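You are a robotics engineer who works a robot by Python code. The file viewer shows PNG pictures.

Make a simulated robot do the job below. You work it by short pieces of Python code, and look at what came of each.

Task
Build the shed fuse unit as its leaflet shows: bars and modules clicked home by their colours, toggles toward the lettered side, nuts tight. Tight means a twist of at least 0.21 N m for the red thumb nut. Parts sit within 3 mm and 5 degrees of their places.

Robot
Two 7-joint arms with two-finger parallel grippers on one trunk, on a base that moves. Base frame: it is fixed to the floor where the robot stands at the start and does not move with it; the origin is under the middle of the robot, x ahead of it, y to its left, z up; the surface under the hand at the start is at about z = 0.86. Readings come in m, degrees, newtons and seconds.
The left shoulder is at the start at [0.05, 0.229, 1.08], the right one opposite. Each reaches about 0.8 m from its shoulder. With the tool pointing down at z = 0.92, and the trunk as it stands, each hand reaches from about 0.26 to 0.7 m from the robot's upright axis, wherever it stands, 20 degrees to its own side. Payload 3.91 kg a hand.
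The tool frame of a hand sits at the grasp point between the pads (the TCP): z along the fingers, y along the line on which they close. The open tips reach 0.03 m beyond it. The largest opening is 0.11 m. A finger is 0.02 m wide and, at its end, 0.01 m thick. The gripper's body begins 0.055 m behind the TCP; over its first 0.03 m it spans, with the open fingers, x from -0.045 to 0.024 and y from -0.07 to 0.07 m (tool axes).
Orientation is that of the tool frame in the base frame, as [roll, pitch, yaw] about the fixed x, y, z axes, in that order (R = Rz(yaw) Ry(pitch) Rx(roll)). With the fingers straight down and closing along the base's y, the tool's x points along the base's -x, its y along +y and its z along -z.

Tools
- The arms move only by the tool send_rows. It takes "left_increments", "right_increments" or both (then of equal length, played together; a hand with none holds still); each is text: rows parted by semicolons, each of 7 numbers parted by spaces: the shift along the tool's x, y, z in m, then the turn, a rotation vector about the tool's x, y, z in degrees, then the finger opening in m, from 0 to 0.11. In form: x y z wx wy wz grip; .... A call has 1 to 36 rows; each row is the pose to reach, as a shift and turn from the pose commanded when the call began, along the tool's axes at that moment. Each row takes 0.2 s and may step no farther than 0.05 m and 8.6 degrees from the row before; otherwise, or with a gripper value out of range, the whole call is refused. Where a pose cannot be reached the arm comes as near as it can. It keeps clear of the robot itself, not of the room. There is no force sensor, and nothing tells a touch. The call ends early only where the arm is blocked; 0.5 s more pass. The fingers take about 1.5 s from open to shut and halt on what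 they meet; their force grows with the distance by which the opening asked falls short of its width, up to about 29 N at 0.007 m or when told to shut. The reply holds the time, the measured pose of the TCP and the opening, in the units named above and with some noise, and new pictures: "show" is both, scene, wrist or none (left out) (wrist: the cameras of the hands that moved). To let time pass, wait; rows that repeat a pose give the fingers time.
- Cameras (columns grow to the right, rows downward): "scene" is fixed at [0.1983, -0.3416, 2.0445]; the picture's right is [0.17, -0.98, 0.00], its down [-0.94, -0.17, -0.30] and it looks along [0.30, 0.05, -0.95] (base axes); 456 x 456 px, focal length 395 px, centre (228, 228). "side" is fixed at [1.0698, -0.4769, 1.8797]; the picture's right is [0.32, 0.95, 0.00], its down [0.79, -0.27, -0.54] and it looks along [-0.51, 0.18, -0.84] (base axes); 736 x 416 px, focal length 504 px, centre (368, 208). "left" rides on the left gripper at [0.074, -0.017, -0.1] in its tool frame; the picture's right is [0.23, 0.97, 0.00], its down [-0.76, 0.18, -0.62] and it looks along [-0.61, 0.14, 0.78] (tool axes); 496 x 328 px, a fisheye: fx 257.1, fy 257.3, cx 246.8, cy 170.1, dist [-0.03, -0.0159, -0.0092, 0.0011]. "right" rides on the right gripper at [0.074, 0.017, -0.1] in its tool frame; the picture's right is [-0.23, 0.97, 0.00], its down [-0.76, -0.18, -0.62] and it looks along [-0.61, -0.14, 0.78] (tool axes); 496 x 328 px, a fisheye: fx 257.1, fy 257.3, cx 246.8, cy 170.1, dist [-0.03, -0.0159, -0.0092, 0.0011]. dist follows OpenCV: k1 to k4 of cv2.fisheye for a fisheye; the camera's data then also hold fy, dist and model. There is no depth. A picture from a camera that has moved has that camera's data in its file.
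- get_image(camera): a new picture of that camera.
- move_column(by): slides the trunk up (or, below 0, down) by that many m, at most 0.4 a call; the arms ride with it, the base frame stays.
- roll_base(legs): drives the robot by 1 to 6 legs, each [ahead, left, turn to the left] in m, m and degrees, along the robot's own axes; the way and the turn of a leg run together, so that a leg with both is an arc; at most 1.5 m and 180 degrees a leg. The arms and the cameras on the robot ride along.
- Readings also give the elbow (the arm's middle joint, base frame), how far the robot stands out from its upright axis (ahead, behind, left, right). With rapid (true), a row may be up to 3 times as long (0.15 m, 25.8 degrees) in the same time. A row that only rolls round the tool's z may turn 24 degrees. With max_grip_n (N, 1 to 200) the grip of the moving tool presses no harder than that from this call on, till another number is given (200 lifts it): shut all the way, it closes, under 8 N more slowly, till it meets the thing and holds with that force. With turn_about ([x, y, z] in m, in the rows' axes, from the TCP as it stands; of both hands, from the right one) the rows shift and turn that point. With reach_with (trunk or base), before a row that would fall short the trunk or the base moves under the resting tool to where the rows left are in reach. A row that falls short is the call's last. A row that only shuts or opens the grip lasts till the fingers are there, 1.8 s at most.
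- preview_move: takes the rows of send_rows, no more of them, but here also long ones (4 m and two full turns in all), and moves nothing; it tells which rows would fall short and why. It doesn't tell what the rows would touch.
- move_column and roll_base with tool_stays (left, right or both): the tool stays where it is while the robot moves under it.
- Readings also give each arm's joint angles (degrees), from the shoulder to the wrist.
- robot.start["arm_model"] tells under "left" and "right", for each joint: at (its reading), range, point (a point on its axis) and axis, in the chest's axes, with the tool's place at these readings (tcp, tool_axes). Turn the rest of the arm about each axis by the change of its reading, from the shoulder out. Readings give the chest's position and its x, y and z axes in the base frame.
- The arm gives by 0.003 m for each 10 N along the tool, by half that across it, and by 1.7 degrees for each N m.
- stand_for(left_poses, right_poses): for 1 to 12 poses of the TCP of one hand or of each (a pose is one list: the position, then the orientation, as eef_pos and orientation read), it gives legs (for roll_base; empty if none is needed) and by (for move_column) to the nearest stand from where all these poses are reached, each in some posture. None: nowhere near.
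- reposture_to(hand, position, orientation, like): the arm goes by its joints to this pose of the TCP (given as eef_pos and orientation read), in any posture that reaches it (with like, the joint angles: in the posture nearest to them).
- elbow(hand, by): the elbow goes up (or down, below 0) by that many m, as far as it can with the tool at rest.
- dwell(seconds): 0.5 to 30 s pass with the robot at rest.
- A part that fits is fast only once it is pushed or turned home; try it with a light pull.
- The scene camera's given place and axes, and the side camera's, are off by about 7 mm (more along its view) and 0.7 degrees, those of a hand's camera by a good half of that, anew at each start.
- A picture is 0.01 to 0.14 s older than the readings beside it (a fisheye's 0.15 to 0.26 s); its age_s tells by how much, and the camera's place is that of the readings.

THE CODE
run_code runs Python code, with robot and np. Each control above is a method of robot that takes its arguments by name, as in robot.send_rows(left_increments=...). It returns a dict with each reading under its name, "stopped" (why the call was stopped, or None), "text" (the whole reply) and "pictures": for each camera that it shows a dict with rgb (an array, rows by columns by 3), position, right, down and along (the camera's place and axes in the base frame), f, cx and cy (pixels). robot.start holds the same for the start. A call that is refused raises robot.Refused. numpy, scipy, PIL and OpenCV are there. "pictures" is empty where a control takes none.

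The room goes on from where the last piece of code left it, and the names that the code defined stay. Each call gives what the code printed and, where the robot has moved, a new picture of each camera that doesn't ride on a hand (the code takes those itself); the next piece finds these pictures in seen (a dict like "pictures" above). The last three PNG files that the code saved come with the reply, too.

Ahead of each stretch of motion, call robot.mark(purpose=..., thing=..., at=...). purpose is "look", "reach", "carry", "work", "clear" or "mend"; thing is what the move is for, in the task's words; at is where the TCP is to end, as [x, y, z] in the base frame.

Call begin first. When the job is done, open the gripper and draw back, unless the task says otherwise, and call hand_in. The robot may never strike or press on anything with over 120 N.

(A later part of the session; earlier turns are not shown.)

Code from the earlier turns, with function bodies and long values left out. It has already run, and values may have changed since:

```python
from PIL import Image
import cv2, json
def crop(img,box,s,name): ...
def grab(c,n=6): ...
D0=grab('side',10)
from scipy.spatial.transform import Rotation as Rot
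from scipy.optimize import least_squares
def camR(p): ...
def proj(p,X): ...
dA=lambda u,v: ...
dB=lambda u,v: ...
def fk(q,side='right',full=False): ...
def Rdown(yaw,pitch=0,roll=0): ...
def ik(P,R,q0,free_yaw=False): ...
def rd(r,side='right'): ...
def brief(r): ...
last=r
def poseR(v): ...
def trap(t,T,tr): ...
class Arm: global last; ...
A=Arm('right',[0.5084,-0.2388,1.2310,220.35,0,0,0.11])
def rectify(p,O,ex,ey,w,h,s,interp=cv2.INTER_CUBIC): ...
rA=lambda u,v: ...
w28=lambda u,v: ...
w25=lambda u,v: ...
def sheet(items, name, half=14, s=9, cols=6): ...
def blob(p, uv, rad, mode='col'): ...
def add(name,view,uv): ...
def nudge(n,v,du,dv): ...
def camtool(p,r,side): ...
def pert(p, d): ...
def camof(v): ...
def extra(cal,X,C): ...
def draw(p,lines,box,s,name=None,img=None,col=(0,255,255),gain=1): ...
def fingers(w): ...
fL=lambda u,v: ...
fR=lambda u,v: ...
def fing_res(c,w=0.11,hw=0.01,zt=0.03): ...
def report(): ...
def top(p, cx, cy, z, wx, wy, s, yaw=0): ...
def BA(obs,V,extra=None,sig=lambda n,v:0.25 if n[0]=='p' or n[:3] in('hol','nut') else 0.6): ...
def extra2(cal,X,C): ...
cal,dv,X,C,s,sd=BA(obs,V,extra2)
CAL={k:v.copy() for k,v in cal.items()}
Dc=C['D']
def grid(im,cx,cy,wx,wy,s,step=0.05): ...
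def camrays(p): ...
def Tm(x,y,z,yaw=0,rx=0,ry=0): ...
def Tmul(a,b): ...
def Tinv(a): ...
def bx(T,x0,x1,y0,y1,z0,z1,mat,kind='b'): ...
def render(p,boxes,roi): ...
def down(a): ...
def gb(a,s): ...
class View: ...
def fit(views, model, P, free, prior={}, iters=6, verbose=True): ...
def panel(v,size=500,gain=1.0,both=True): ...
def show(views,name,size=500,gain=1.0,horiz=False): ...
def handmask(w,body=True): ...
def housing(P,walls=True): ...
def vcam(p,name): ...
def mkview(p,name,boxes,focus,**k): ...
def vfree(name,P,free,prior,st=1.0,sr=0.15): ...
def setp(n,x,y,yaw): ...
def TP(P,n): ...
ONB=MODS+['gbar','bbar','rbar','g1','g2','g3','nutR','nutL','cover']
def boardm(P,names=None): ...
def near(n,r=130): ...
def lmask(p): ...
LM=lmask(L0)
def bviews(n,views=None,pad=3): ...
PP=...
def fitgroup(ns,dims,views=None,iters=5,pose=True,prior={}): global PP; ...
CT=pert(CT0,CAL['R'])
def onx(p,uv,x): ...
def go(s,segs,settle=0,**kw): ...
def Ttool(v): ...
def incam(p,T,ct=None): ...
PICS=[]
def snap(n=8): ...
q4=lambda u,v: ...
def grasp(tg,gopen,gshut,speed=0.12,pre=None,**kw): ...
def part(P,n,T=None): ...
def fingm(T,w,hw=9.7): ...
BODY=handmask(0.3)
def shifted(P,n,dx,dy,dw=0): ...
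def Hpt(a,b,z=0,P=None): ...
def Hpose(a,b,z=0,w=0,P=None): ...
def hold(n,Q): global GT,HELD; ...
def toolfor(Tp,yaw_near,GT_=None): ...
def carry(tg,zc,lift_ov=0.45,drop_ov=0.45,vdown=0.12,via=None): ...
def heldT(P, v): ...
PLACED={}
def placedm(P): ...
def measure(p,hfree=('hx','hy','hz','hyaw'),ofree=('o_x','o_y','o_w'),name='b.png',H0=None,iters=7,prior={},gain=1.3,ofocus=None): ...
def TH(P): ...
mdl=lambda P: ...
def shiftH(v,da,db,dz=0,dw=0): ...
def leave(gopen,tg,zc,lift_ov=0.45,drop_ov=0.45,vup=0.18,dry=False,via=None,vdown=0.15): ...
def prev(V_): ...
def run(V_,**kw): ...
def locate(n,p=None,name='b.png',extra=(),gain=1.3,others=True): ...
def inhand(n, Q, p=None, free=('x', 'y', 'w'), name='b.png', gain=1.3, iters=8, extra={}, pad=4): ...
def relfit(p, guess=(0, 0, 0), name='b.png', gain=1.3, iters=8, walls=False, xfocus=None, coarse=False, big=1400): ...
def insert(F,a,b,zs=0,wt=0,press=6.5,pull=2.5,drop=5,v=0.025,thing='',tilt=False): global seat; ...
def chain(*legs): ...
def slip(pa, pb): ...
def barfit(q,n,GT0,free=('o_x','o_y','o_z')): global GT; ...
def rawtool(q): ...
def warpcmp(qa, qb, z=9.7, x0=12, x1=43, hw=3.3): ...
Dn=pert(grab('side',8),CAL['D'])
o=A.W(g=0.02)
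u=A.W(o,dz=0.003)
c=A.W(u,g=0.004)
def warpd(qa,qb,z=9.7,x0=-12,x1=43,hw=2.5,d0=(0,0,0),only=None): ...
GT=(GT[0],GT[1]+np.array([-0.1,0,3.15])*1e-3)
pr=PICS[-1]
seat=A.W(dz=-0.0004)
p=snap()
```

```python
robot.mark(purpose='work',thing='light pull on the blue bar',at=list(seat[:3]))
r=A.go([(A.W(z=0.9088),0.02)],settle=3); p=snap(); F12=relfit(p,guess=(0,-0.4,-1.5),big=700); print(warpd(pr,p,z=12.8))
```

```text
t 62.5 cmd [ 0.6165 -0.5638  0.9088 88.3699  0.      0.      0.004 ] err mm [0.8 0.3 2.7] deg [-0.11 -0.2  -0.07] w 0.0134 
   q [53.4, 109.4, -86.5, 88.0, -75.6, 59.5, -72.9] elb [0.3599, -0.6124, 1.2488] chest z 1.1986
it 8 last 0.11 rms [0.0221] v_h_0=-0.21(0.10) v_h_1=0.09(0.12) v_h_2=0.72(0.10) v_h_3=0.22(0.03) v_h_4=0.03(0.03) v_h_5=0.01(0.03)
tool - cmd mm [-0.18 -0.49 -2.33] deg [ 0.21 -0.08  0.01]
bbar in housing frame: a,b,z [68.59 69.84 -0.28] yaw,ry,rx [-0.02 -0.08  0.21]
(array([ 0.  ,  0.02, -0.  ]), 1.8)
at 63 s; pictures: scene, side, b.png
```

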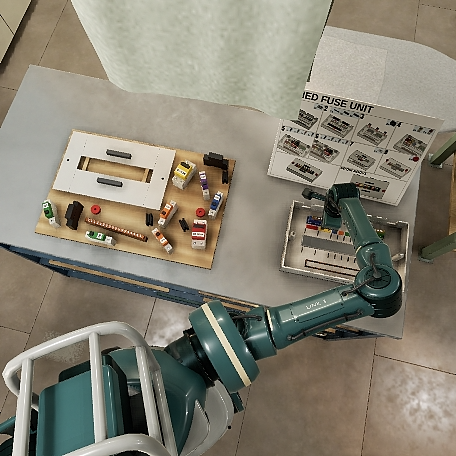

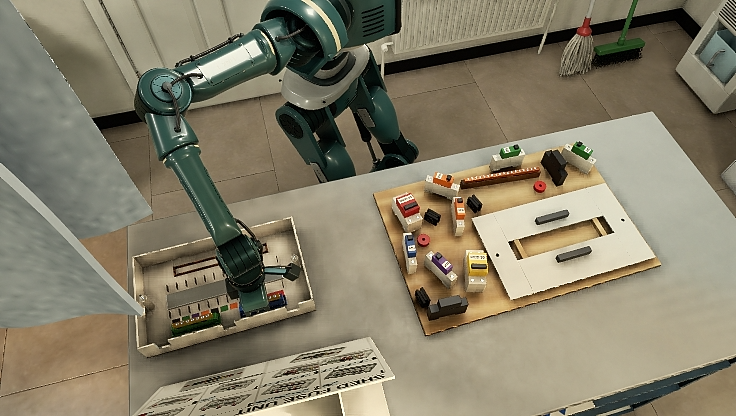

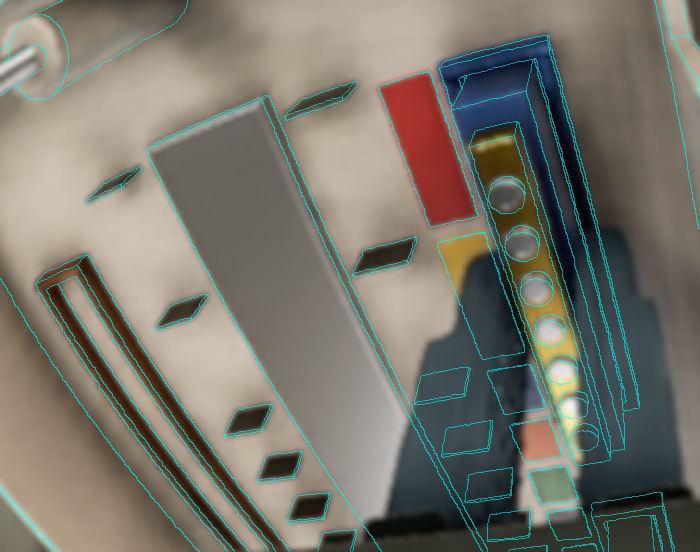

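```python
Rc=Rot.from_euler('z',40.32,degrees=True).as_matrix()
for i in range(7,len(PICS)):
    q=PICS[i]; R,t=rawtool(q); Pq,Rq=fk(q['r']['right_joint angles']); Pw=Rc@Pq+np.array([0.030,-0.1995,1.2])
    print(i,q['r']['time'],q['age_s'],round(q['cmd'][2],4),'cam',np.round((t-q['cmd'][:3])*1e3,2),'reading',np.round((np.array(q['r']['right_eef_pos'])-q['cmd'][:3])*1e3,1),'fk',np.round((Pw-q['cmd'][:3])*1e3,1),q['r']['chest position'][2],q['r']['trunk travel left (down, up)'])
p2=snap(); print(p2['age_s'],rawtool(p2)[1]-p2['cmd'][:3]); F13=relfit(p2,guess=(0,-0.4,-1.5),big=500)
print(last['text'][-400:])
```

```text
7 38.0 0.232 0.9186 cam [ 1.72 -0.54  0.79] reading [ 0.2  0.5 -0.7] fk [-0.4  1.8 -1.6] 1.2016 [-0.42, 0.083]
8 40.7 0.241 0.9069 cam [0.59 1.41 1.65] reading [0.8 0.1 0. ] fk [ 0.1  2.  -1.8] 1.2016 [-0.42, 0.083]
9 41.6 0.244 0.9089 cam [0.39 1.01 1.05] reading [ 1.  -0.3  0.4] fk [-0.   2.1 -1.8] 1.2016 [-0.42, 0.083]
10 43.9 0.252 0.8955 cam [ 1.6   0.85 10.3 ] reading [-0.6 -0.1  9.1] fk [1.2 1.1 5.7] 1.2027 [-0.42, 0.083]
11 45.2 0.256 0.9065 cam [1.29 1.63 1.08] reading [ 0.5 -0.   1.4] fk [ 0.   1.8 -1. ] 1.201 [-0.42, 0.083]
12 49.7 0.238 0.9054 cam [-0.02  1.41  1.51] reading [0.8 1.7 1.4] fk [0.4 1.6 3.3] 1.197 [-0.42, 0.083]
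13 50.4 0.24 0.9059 cam [1.3  1.38 1.58] reading [0.6 0.4 1.7] fk [0.2 1.7 3.6] 1.197 [-0.42, 0.083]
14 54.5 0.254 0.8918 cam [ 1.19  1.38 13.72] reading [ 0.3  1.4 13.1] fk [ 1.8  1.  13.1] 1.1988 [-0.42, 0.083]
15 56.4 0.227 0.9052 cam [0.51 1.72 1.42] reading [-0.3  0.2  0.1] fk [0.3 2.3 2.6] 1.1968 [-0.42, 0.083]
16 58.6 0.234 0.9082 cam [0.99 0.74 1.69] reading [0.5 1.2 0.7] fk [0.2 2.2 2.5] 1.1968 [-0.42, 0.083]
17 60.1 0.239 0.8998 cam [0.62 1.22 8.32] reading [-0.2  0.4  7.7] fk [0.9 1.2 8.7] 1.1975 [-0.42, 0.083]
18 62.5 0.247 0.9088 cam [1.64 0.88 5.18] reading [0.8 0.3 2.7] fk [0.2 1.4 5. ] 1.1986 [-0.42, 0.083]
0.247 [0.0016 0.0009 0.0052]
it 8 last 0.16 rms [0.0219] v_h_0=-0.20(0.10) v_h_1=0.10(0.12) v_h_2=0.73(0.10) v_h_3=0.23(0.03) v_h_4=0.03(0.03) v_h_5=0.01(0.03)
tool - cmd mm [-0.18 -0.5  -2.33] deg [ 0.21 -0.08  0.01]
bbar in housing frame: a,b,z [68.59 69.83 -0.28] yaw,ry,rx [-0.02 -0.08  0.21]
-86.5, 88.0, -75.6, 59.5, -72.9]
right_elbow: [0.3599, -0.6124, 1.2488]
right joints allow a turn about the tool's z of: [250.0, -100.0]
trunk travel left (down, up): [-0.42, 0.083]
robot x, y, heading: [0.0333, -0.1986, 40.3]
stands out: [0.498, 0.295, 0.528, 0.711]
chest position: [0.0307, -0.2011, 1.1986]
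chest axes: [[0.7623, 0.6472, 0.0002], [-0.6472, 0.7623, -0.0003], [-0.0003, 0.0001, 1.0]]
at 63 s; pictures: b.png
```

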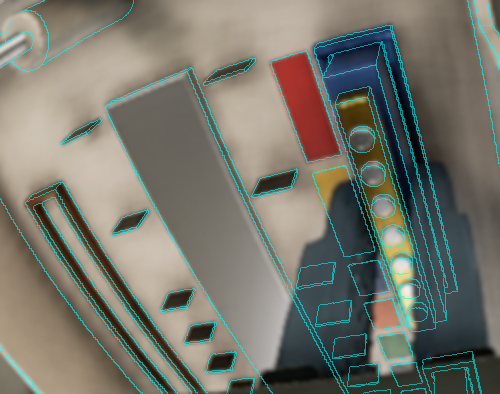

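```python
Dn2=pert(grab('side',8),CAL['D']); Sn2=pert(grab('scene',8),CAL['S'])
def flow(a,b,c,h=9):
    x,y=c; g=lambda im:cv2.GaussianBlur(cv2.cvtColor(im,cv2.COLOR_RGB2GRAY).astype(np.float32),(0,0),0.8)
    m=np.zeros(a.shape[:2],np.uint8); m[int(y)-h:int(y)+h,int(x)-h:int(x)+h]=1
    try: _,W=cv2.findTransformECC(g(a),g(b),np.eye(2,3,dtype=np.float32),cv2.MOTION_TRANSLATION,(3,60,1e-5),m,1); return np.round(W[:,2],2)
    except Exception as e: return None
for nm,ab in dict(NL=(-104,174,48),NR=(-104,-174,48),FL=(104,174,48),FR=(104,-174,48),ribs=(-31,-100,5),fr=(68,-110,20)).items():
    print(nm,flow(Dn['rgb'],Dn2['rgb'],proj(Dn,Hpt(*ab))),flow(D0['rgb'],Dn2['rgb'],proj(Dn,Hpt(*ab))),'per mm up',np.round(proj(Dn,Hpt(*ab)+[0,0,.001])-proj(Dn,Hpt(*ab)),2))
a=np.hstack([Dn['rgb'][205:365,120:325],Dn2['rgb'][205:365,120:325]]); Image.fromarray(a).resize((1640,640),Image.BICUBIC).save('a.png')
a=np.vstack([PICS[17]['rgb'][:230],PICS[18]['rgb'][:230]]); Image.fromarray(a).resize((1240,1150),Image.BICUBIC).save('b.png')
```

```text
NL [-0.01  0.01] [-0.03 -0.63] per mm up [-0.06 -0.24]
NR [0.02 0.06] [-0.39  0.23] per mm up [-0.19 -0.22]
FL [0.   0.08] [0.19 0.13] per mm up [-0.05 -0.19]
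FR [-0.02  0.07] [-0.19  0.2 ] per mm up [-0.2  -0.16]
ribs [0.01 0.02] [0.04 0.06] per mm up [-0.15 -0.19]
fr [-0.04  0.05] [ 0.19 -0.58] per mm up [-0.16 -0.17]
at 63 s; pictures: a.png, b.png
```

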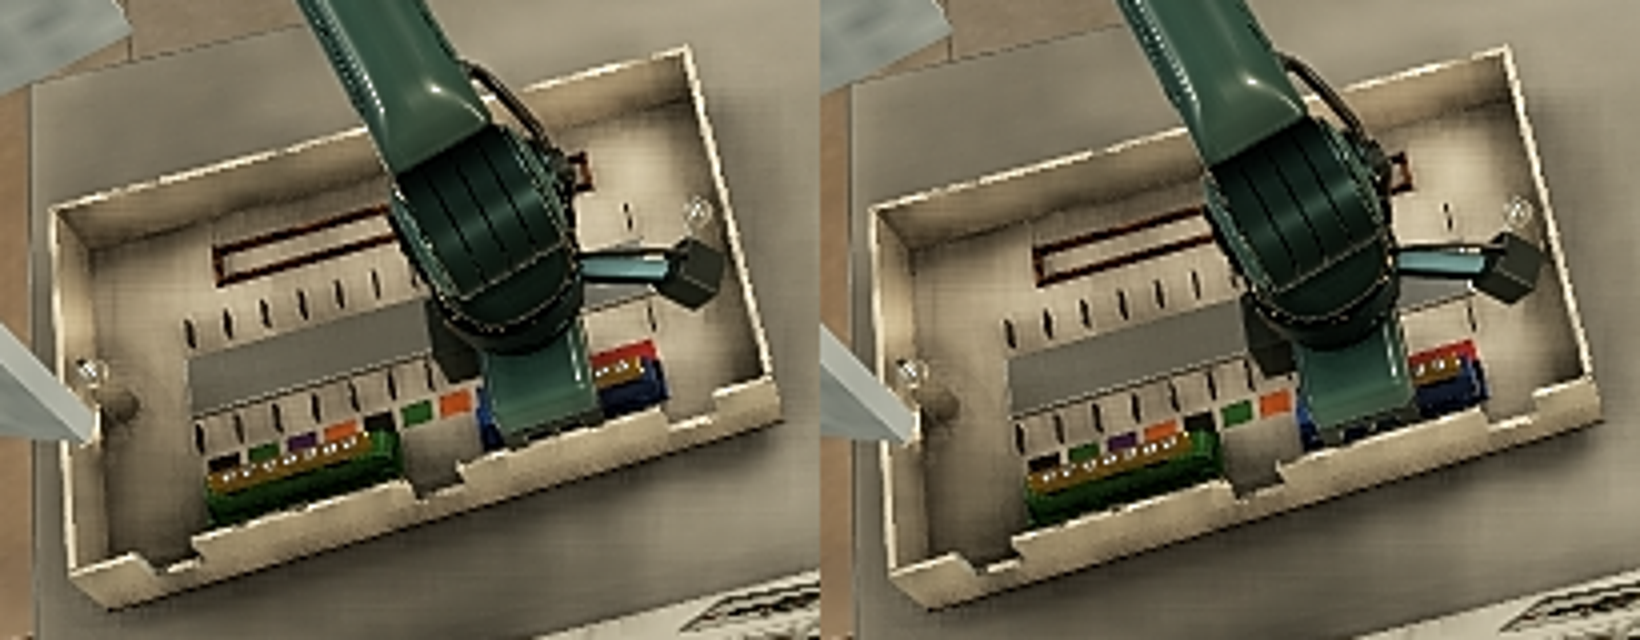

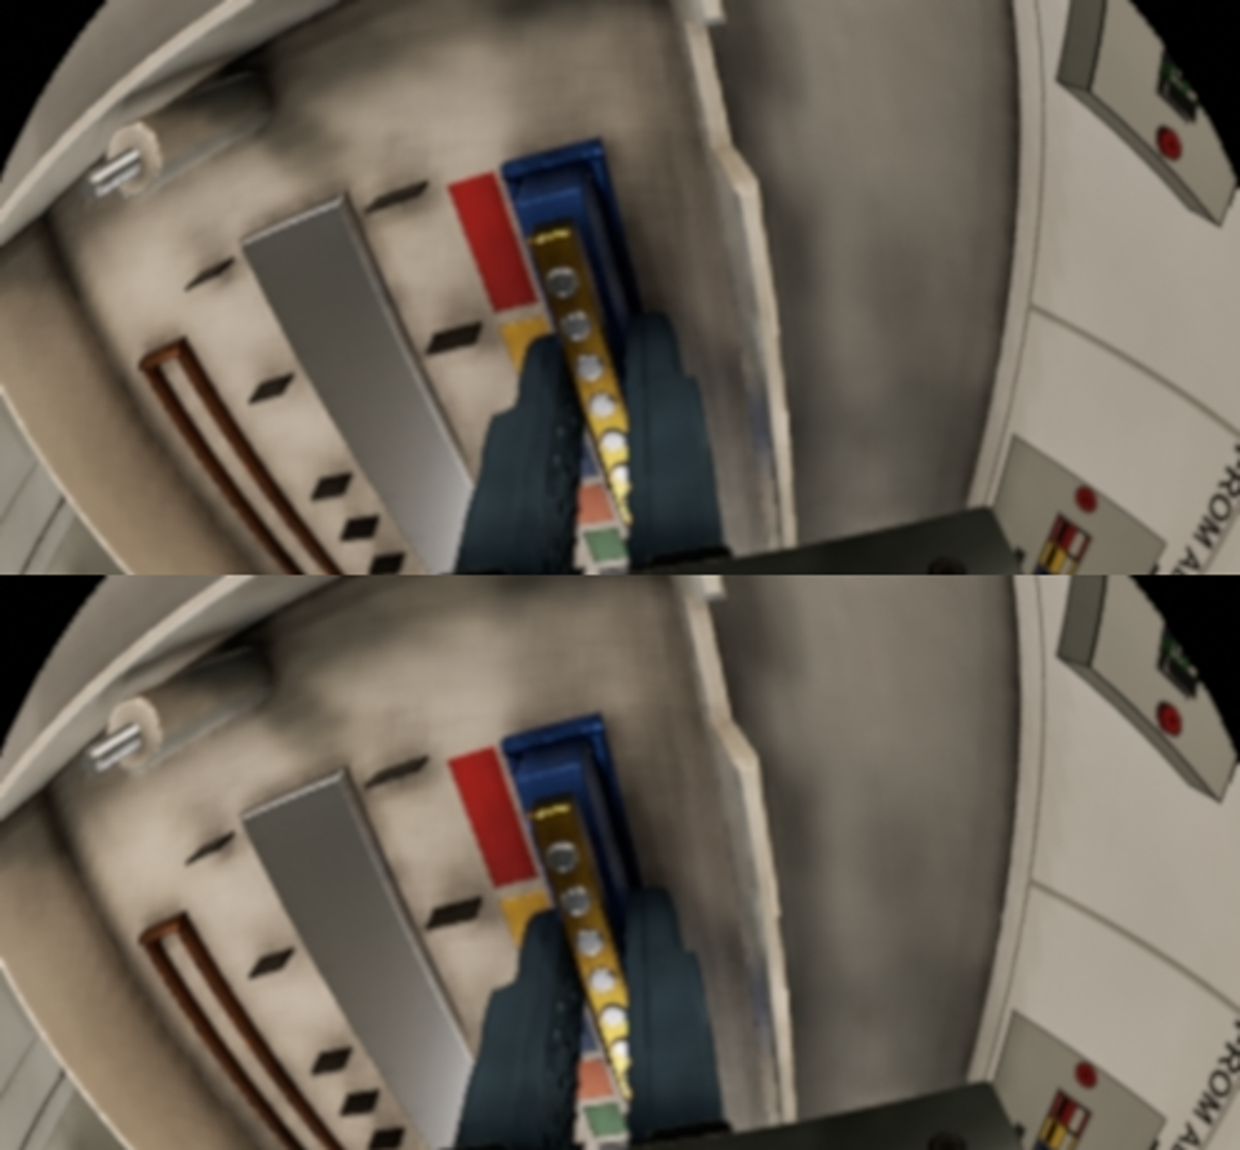

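```python
for nm,pt in dict(barL=Hpt(68.6,103,30),cam=np.array(PICS[15]['position']),body=Ttool(PICS[15]['cmd'])[1]+[0.05,0,0.11]).items():
    c=proj(Dn,pt); print(nm,c,flow(Dn['rgb'],Dn2['rgb'],c,5),'per mm up',np.round(proj(Dn,pt+[0,0,.001])-c,2))
a=np.hstack([Dn['rgb'][280:320,250:300],Dn2['rgb'][280:320,250:300]]); Image.fromarray(a).resize((1600,640),Image.BICUBIC).save('a.png')
print(Dn2['age_s'])
```

```text
barL [276.068  296.5647] [-0.07 -0.22] per mm up [-0.08 -0.19]
cam [292.4772 277.3381] [-0.63 -1.52] per mm up [-0.07 -0.23]
body [252.9788 299.5326] None per mm up [-0.11 -0.21]
0.044
at 63 s; pictures: a.png
```

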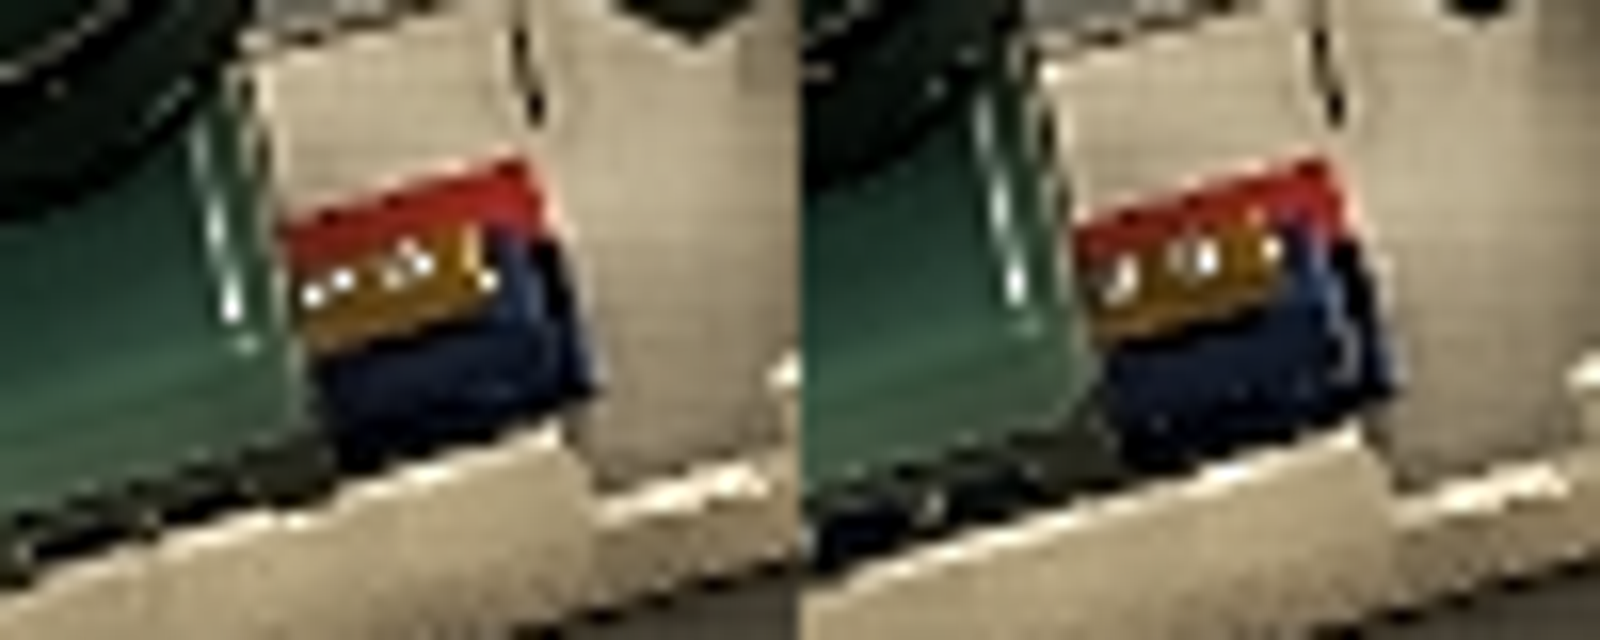

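```python
robot.mark(purpose='work',thing='lift the blue bar clear to press it home again',at=list(A.W(dz=0.018)[:3]))
r=A.go([(A.W(dz=0.018),0.05)],settle=3); p=snap(); F=relfit(p,guess=(0,-0.4,0),big=700,coarse=True); print(warpd(pr,p,z=12.8),rawtool(p)[1]-p['cmd'][:3])
```

```text
t 64.8 cmd [ 0.6165 -0.5638  0.9268 88.3699  0.      0.      0.004 ] err mm [1.9 0.9 1. ] deg [-0.11 -0.2  -0.07] w 0.0134 
   q [57.0, 110.4, -86.7, 88.7, -77.0, 62.6, -72.6] elb [0.3544, -0.6179, 1.252] chest z 1.2015
it 2 last 0.07 rms [0.022] v_h_0=-0.47(0.13) v_h_1=1.88(0.14) v_h_2=-1.05(0.10) v_h_3=0.30(0.03) v_h_4=0.24(0.03) v_h_5=0.18(0.03)
tool - cmd mm [-0.01 -0.69  1.54] deg [ 0.21 -0.37  0.  ]
bbar in housing frame: a,b,z [68.99 69.66 21.59] yaw,ry,rx [-0.03 -0.36  0.22]
(array([-0.01,  0.02,  0.03]), 2.5) [-0.0001  0.0008  0.0026]
at 65 s; pictures: scene, side, b.png
```

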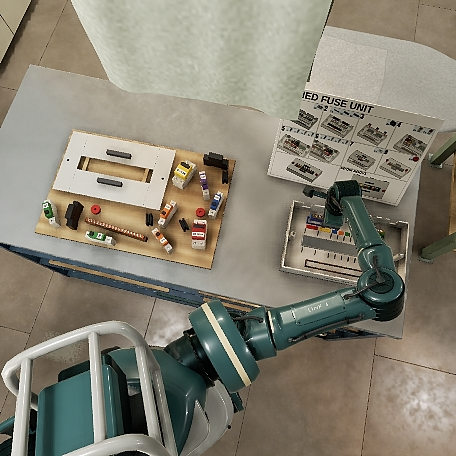

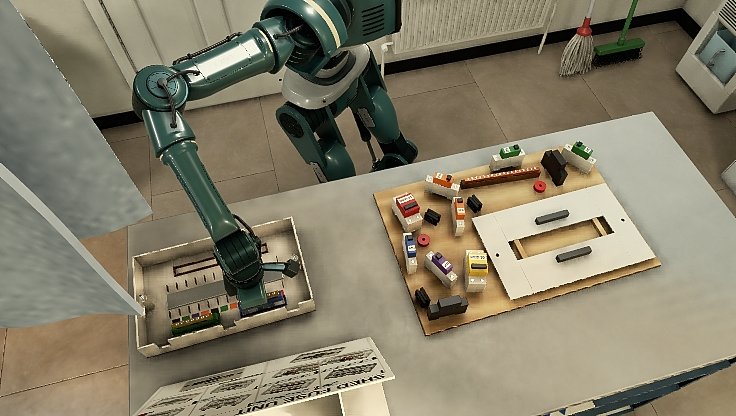

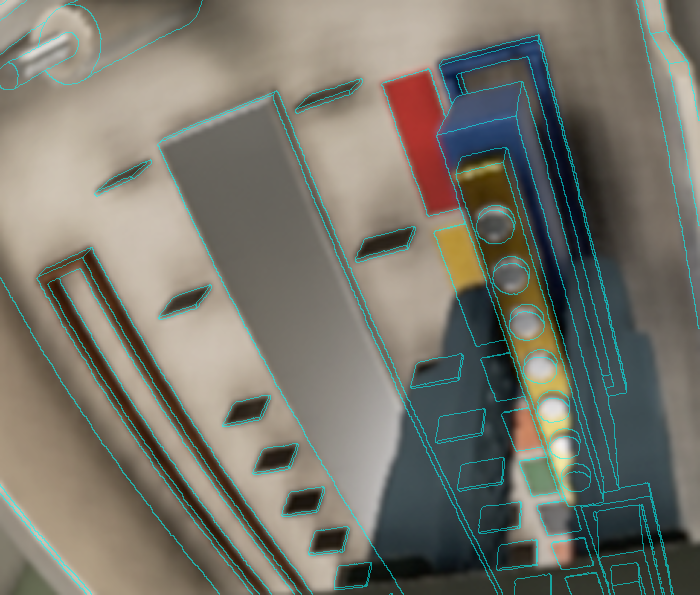

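```python
def presspull(seat,al=None,press=8,pull=1.3,v=0.025,rest=-1.5,thing=''):
    robot.mark(purpose='work',thing='press the %s home, light pull'%thing,at=list(seat[:3]))
    prs=shiftH(seat,0,0,-press); up=shiftH(seat,0,0,pull)
    V1=chain(([(al,0.04),(prs,v,0.25)] if al is not None else [(prs,v)],2))
    f=lambda z:shiftH(seat,0,0,z)
    V_=np.vstack([V1,f(-press*0.6),f(-press*0.15),f(pull*0.6),up,up,f(rest),f(rest)])
    t0=last['time']; r=A.send(V_); print('extra time',round(r['time']-t0-0.2*len(V_),2)); return r
seat=A.W(z=0.9074,dy=0.0001)
r=presspull(seat,al=shiftH(seat,0,0,9),thing='blue bar'); p=snap(); F=relfit(p,guess=(0,-0.4,0.8),big=700); print(warpd(pr,p,z=12.8),rawtool(p)[1]-p['cmd'][:3])
```

```text
t 68.2 cmd [ 0.6165 -0.5637  0.9059 88.3699  0.      0.      0.004 ] err mm [-1.   1.   1.9] deg [-0.11 -0.2  -0.07] w 0.0134 
   q [55.8, 108.6, -89.1, 87.5, -76.4, 59.1, -72.8] elb [0.3613, -0.613, 1.2472] chest z 1.2017
extra time 0.0
it 8 last 0.11 rms [0.0222] v_h_0=-0.28(0.10) v_h_1=0.64(0.11) v_h_2=0.29(0.10) v_h_3=0.24(0.03) v_h_4=0.06(0.03) v_h_5=0.06(0.03)
tool - cmd mm [-0.22 -0.61  0.63] deg [ 0.21 -0.14 -0.01]
bbar in housing frame: a,b,z [68.6  69.82 -0.23] yaw,ry,rx [-0.04 -0.14  0.22]
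(array([-0.01,  0.01,  0.02]), 2.3) [0.001  0.0009 0.0032]
at 68 s; pictures: scene, side, b.png
```

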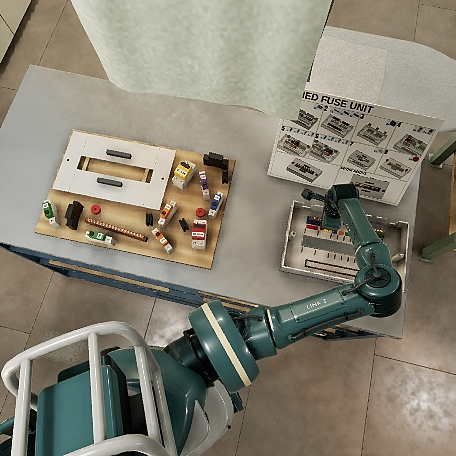

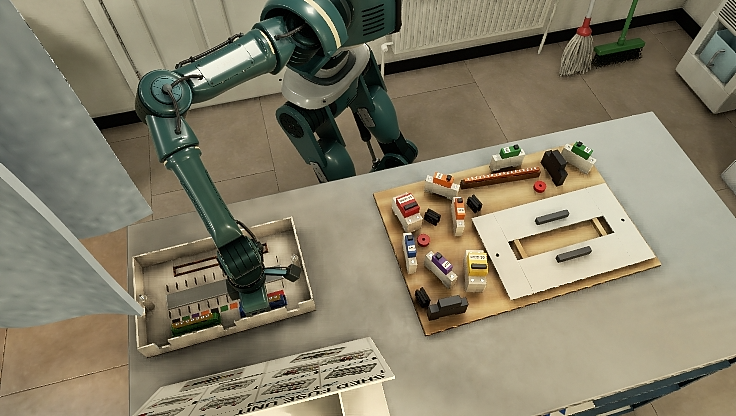

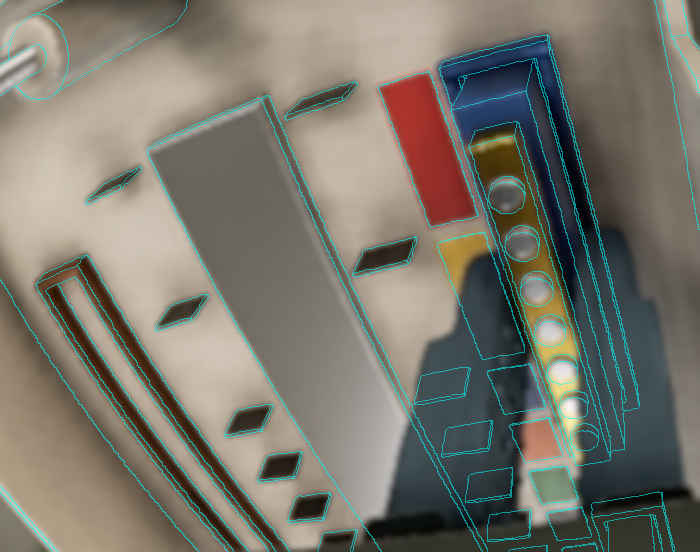

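```python
pk=PICS[-1]
robot.mark(purpose='clear',thing='blue bar',at=list(A.W(dz=0.0015)[:3]))
o=A.W(g=0.024,dz=0.0015)
r=A.send(np.vstack([A.W(g=0.024),o,o])); p=snap(); F2=relfit(p,guess=(0,-0.4,-0.7),big=700); d=warpd(pk,p,z=12.8,only=True); print(d,warpd(pk,p,z=12.8),'bar z',F2['pos'][2]-d[0][0])
```

```text
t 69.2 cmd [ 0.6165 -0.5637  0.9074 88.3699  0.      0.      0.024 ] err mm [-1.   1.   0.4] deg [ 0.09 -0.2   0.03] w 0.024 
   q [55.8, 108.7, -89.1, 87.6, -76.5, 59.1, -72.7] elb [0.358, -0.6137, 1.2459] chest z 1.2015
it 8 last 0.1 rms [0.0219] v_h_0=-0.12(0.10) v_h_1=-0.09(0.12) v_h_2=1.20(0.10) v_h_3=0.22(0.03) v_h_4=0.00(0.03) v_h_5=-0.03(0.03)
tool - cmd mm [-0.2  -0.65 -2.  ] deg [ 0.22 -0.04  0.02]
bbar in housing frame: a,b,z [68.54 69.78 -1.35] yaw,ry,rx [-0.01 -0.03  0.22]
(array([-0.97]), 8.5) (array([-0.03, -0.08, -0.9 ]), 8.5) bar z -0.3826184238393664
at 69 s; pictures: scene, side, b.png
```

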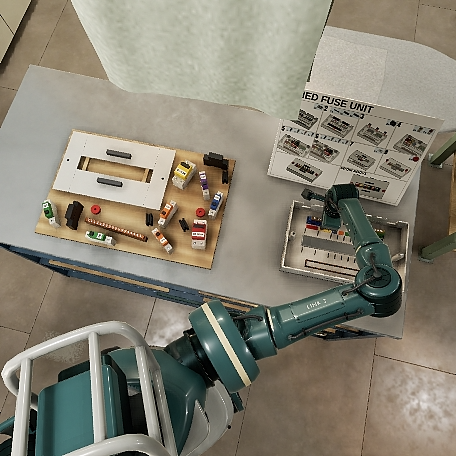

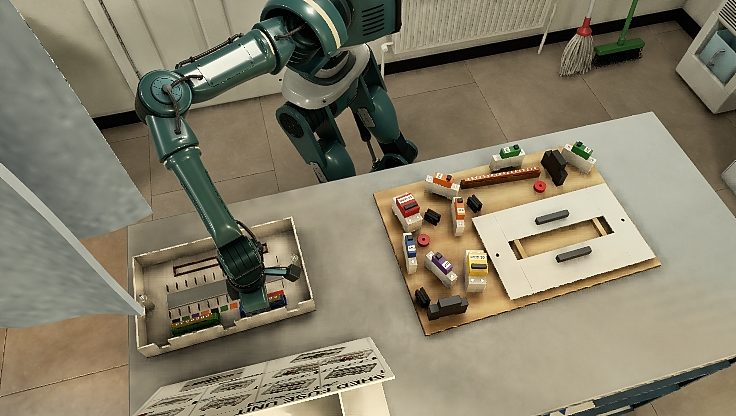

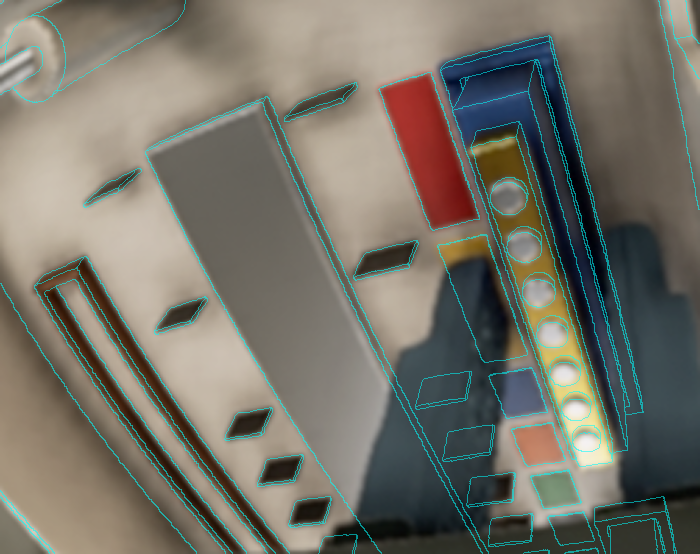

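```python
PLACED['bbar']=(68.6,70,0,0); ONB.remove('bbar'); HELD=None
_part1=part
PP.update(rsp=10.0,cL=94)
def part(P,n,T=None):
    T=TP(P,n) if T is None else T; g=P.get
    if n=='rbar':
        b=[bx(T,-g('bW'),g('bW'),-g('rL'),g('rL'),0,g('bH'),n),bx(T,-g('brW'),g('brW'),-g('cL'),g('cL'),g('bH'),g('brH'),n+'m')]
        for i in np.arange(-8.5,9): b.append(bx(T,-g('sr_'),g('sr_'),i*g('rsp')-g('sr_'),i*g('rsp')+g('sr_'),g('brH'),g('brH')+g('sh_'),'screw','c'))
        return b
    return _part1(P,n,T)
def goto(tg,zc,lift_ov=0.45,drop_ov=0.45,vdown=0.15,via=None,settle=3):
    sg=[(A.W(z=zc),0.18)]
    if via is not None: sg+=[(A.W(via,z=zc),0.235,lift_ov),(A.W(tg,z=zc),0.235,0.4)]
    else: sg+=[(A.W(tg,z=zc),0.235,lift_ov)]
    if abs(tg[2]-zc)>1e-4: sg+=[(tg,vdown,drop_ov)]
    V_=A.traj(sg); return np.vstack([V_]+[V_[-1]]*settle)
tg=A.W(p=[(PP['rbar_x']-2.3)/1e3,(PP['rbar_y']-1.5)/1e3,0.975],yaw=90+PP['rbar_w'],g=0.04)
V_=goto(tg,0.99,settle=2)
if prev(V_):
    robot.mark(purpose='reach',thing='brown bar',at=[float(tg[0]),float(tg[1]),0.908]); r=run(V_); p=snap(); crop(p['rgb'],(60,0,440,240),3,'a.png')
p5=dict(PICS[5]); p5=pert(dict(p5,position=p5['position']+np.array([5.5,2,0])*1e-3),np.array([-1.08e-3,1.02e-3,1.22e-3,*np.radians([.15,.33,.46])]))
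v5=View(p5,None,part(PP,'rbar'),hide=handmask(0.04),hp=2.5); vd=View(Dc,None,part(PP,'rbar'),hp=2.5); vl=View(C['L0'],None,part(PP,'rbar'),hide=LM,hp=2.5); vl1=View(C['L1'],None,part(PP,'rbar'),hide=LM,hp=2.5)
nb_=near('rbar')+['bbar']
Q=fit([v5,vd,vl,vl1],lambda P:boardm(P,nb_),PP,{'rbar_x':.3,'rbar_y':.3,'rbar_w':.1,'rL':.4,'cL':.4,'rsp':.04},iters=8)
show([v5,vl],'b.png',700,gain=1.3,horiz=True)
```

```text
20 rows: every row is in reach
t 73.7 cmd [ 0.4819  0.0579  0.975  81.978   0.      0.      0.04  ] err mm [ 0.7 -1.2  0.3] deg [ 0.11  0.08 -0.18] w 0.0401 
   q [73.4, 23.3, -72.2, 83.6, -106.5, 98.7, 15.2] elb [0.5008, -0.2377, 1.1257] chest z 1.2006
it 5 last 0.08 rms [0.0321 0.0345 0.0255 0.0234] rbar_x=484.68(0.05) rbar_y=59.72(0.06) rbar_w=-8.15(0.04) rL=98.85(0.24) cL=93.68(0.27) rsp=9.95(0.01)
at 74 s; pictures: scene, side, a.png, b.png
```

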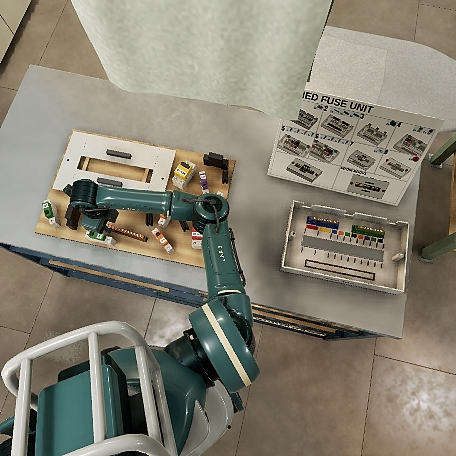

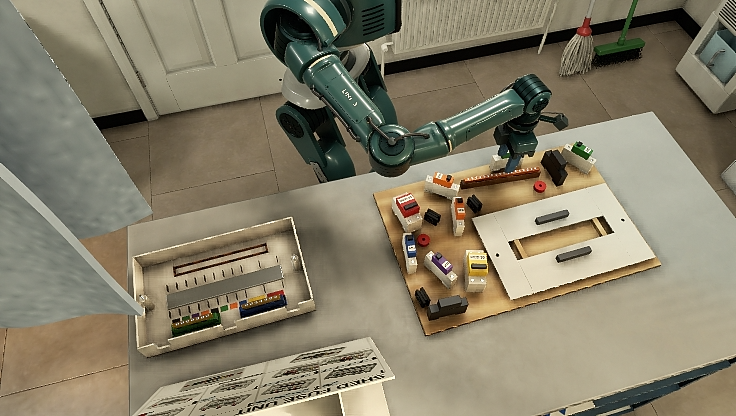

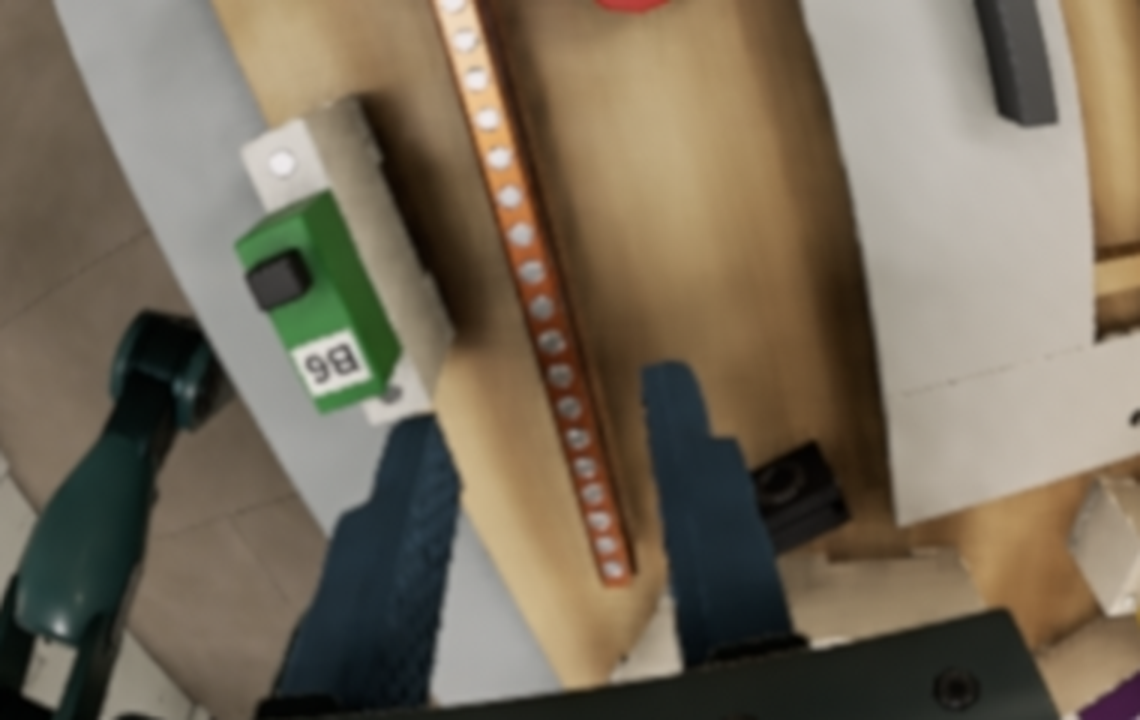

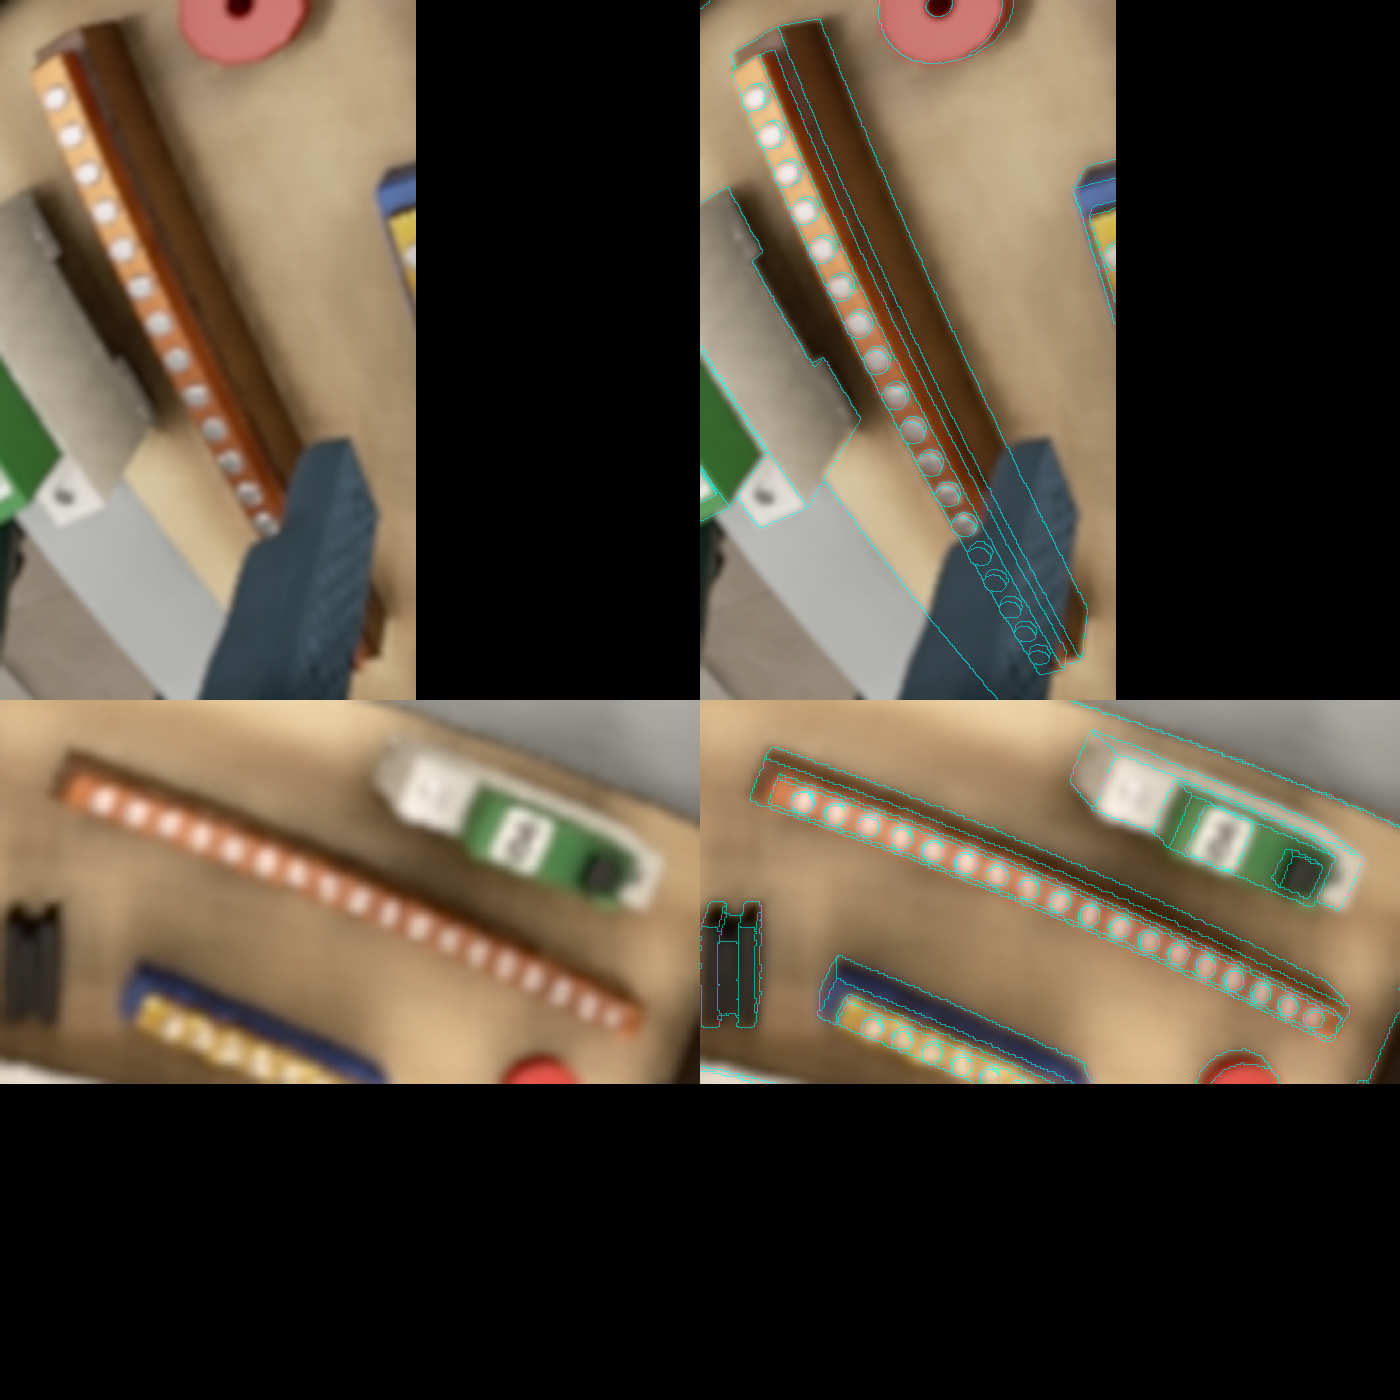

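```python
PP.update(rbar_x=Q['rbar_x'],rbar_y=Q['rbar_y'],rbar_w=Q['rbar_w'],rL=99.6,cL=94.5,rsp=10.0)
def locate(n,p=None,guess=(2.3,1.5,0),name='b.png',gain=1.3,extra={},big=1300,withcover=False):
    p=p or PICS[-1]; hm=handmask(p['w']); Tc=(camR(CT).T,CT['position'])
    nb_=[m for m in ONB if np.hypot(PP[m+'_x']-PP[n+'_x'],PP[m+'_y']-PP[n+'_y'])<(200 if m!='cover' else 1e4)]
    foc=sum([part(PP,m) for m in nb_ if m!='cover' or withcover or n=='cover'],[]); stat=boardm(PP,nb_)
    p0=dict(p,position=p['position']+np.array(guess)*1e-3); P=dict(PP)
    for stp in (2.2,1):
        v=mkview(p0,'h',None,foc,hide=hm,hp=2.5*stp**.7,pad=int(4*stp)); free={}; prior={}; vfree('h',P,free,prior,4,0.3); free={k:stp*x for k,x in free.items()}
        P=fit([v],lambda P:stat,P,free,prior,iters=7,verbose=(stp==1))
    cg=v.cam(P); Tt=Tmul((camR(cg).T,cg['position']),Tinv(Tc))
    e=(Tt[1]-p['cmd'][:3])*1e3; er=Rot.from_matrix(Tt[0]@poseR(p['cmd']).T).as_rotvec(degrees=True); print('tool - cmd mm',np.round(e,2),'deg',np.round(er,2))
    v2=View(cg,None,part(PP,n),hide=hm,hp=2.5,pad=4); fr={n+'_x':.3,n+'_y':.3}
    if n[:3]!='nut': fr[n+'_w']=.4 if n not in('rbar','cover') else .1
    Q=fit([v2],lambda P:boardm(P,nb_),PP,fr|extra,iters=8)
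    vv=View(cg,None,foc,hide=BODY,pad=8); vv.lab=render(cg,boardm(Q,nb_),vv.roi); w_,h_=vv.roi[2]-vv.roi[0],vv.roi[3]-vv.roi[1]
    Image.fromarray(panel(vv,big,gain,both=False)[:int(big*h_/max(w_,h_)),:int(big*w_/max(w_,h_))]).save(name)
    # the part in the commanded frame
    Tp=Tmul(Ttool(p['cmd']),Tmul(Tinv(Tt),TP(Q,n))); w=Q[n+'_w']-er[2]
    print(n,'moved from the first estimate',[round(Q[n+k]-PP[n+k],2) for k in('_x','_y','_w')],'cmd frame',np.round(Tp[1]*1e3,2),round(w,2))
    return dict(Q=Q,pos=Tp[1],w=w,cam=cg,Tt=Tt,e=e)
Lc=locate('rbar')
```

```text
it 7 last 0.4 rms [0.0339] v_h_0=2.20(0.21) v_h_1=-1.45(0.15) v_h_2=1.69(0.17) v_h_3=-0.31(0.04) v_h_4=-0.17(0.06) v_h_5=0.32(0.04)
tool - cmd mm [ 3.79  0.43 -1.79] deg [-0.32  0.06 -0.36]
it 3 last 0.03 rms [0.0349] rbar_x=484.83(0.08) rbar_y=59.68(0.14) rbar_w=-8.11(0.07)
rbar moved from the first estimate [np.float64(0.15), np.float64(-0.04), np.float64(0.05)] cmd frame [481.13  59.86 865.8 ] -7.75
at 74 s; pictures: b.png
```

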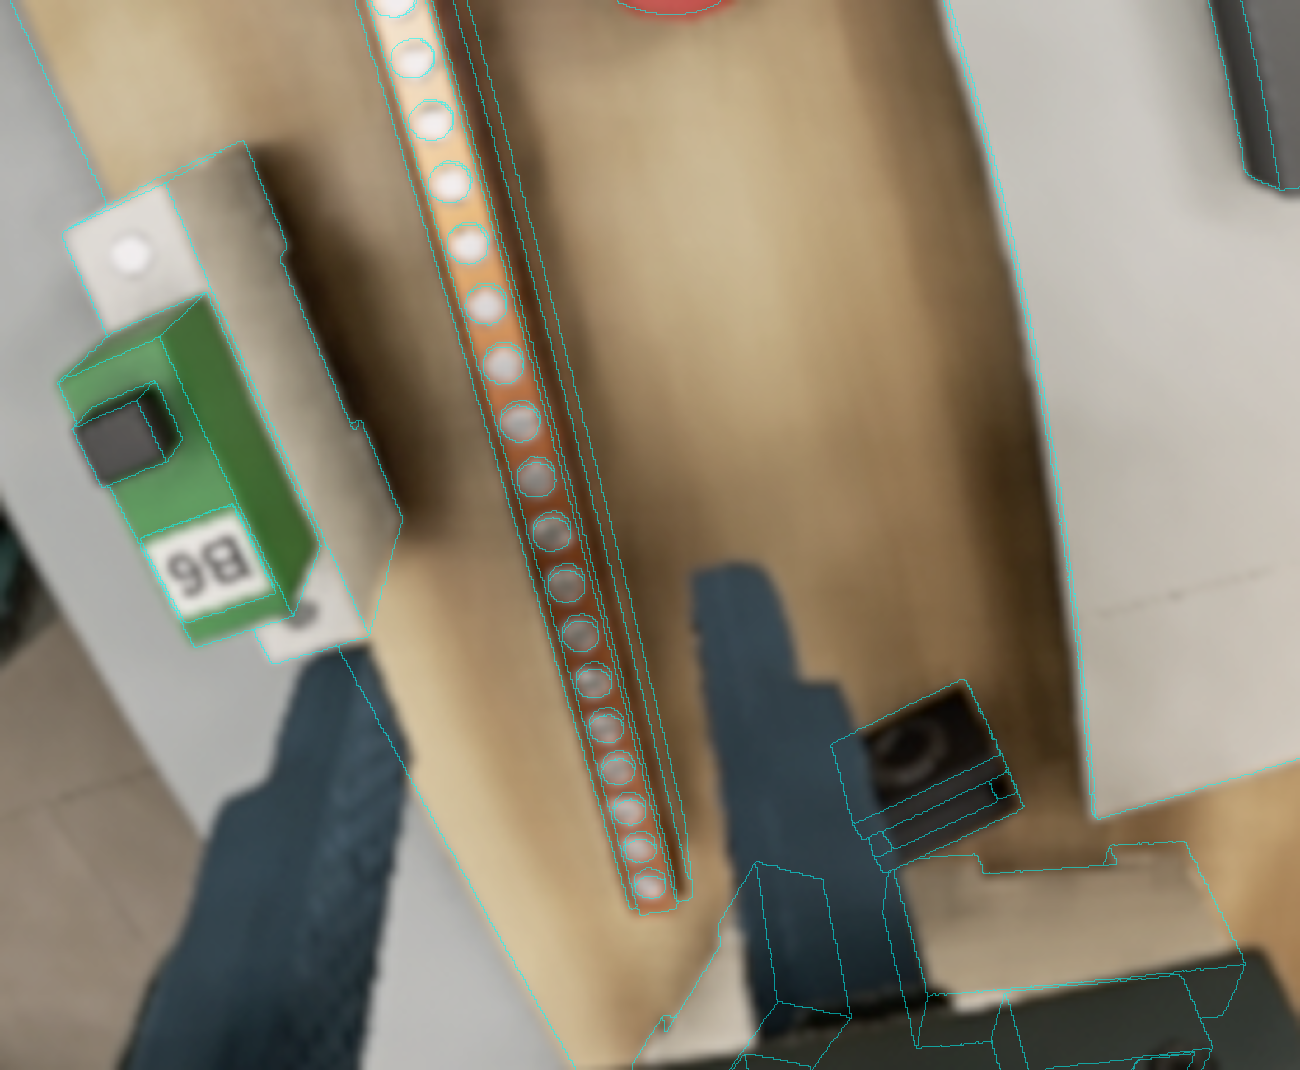

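```python
r=grasp(A.W(p=[0.4815,0.0598,0.908],yaw=82.2),0.023,0.004)
p=snap(); crop(p['rgb'],(60,0,440,240),3,'a.png')
Q=inhand('rbar',dict(PP,rbar_x=481.1,rbar_y=59.9,rbar_w=-7.8),free=('x','y','w','z'))
hold('rbar',Q)
```

```text
t 75.8 cmd [ 0.4815  0.0598  0.908  82.2     0.      0.      0.004 ] err mm [1.  1.3 0.5] deg [0.14 0.28 0.  ] w 0.0132 
   q [68.1, 22.2, -75.7, 79.6, -110.8, 91.6, 12.7] elb [0.4889, -0.2386, 1.0958] chest z 1.2006
it 8 last 1.03 rms [0.0352] rbar_x=480.72(0.13) rbar_y=58.01(0.14) rbar_w=-7.39(0.11) rbar_z=-1.81(0.30)
in hand: origin [-1.88 -0.53 45.81] 
 [[ 0.0072  1.      0.    ]
 [ 1.     -0.0072  0.    ]
 [ 0.      0.     -1.    ]]
at 76 s; pictures: scene, side, a.png, b.png
```

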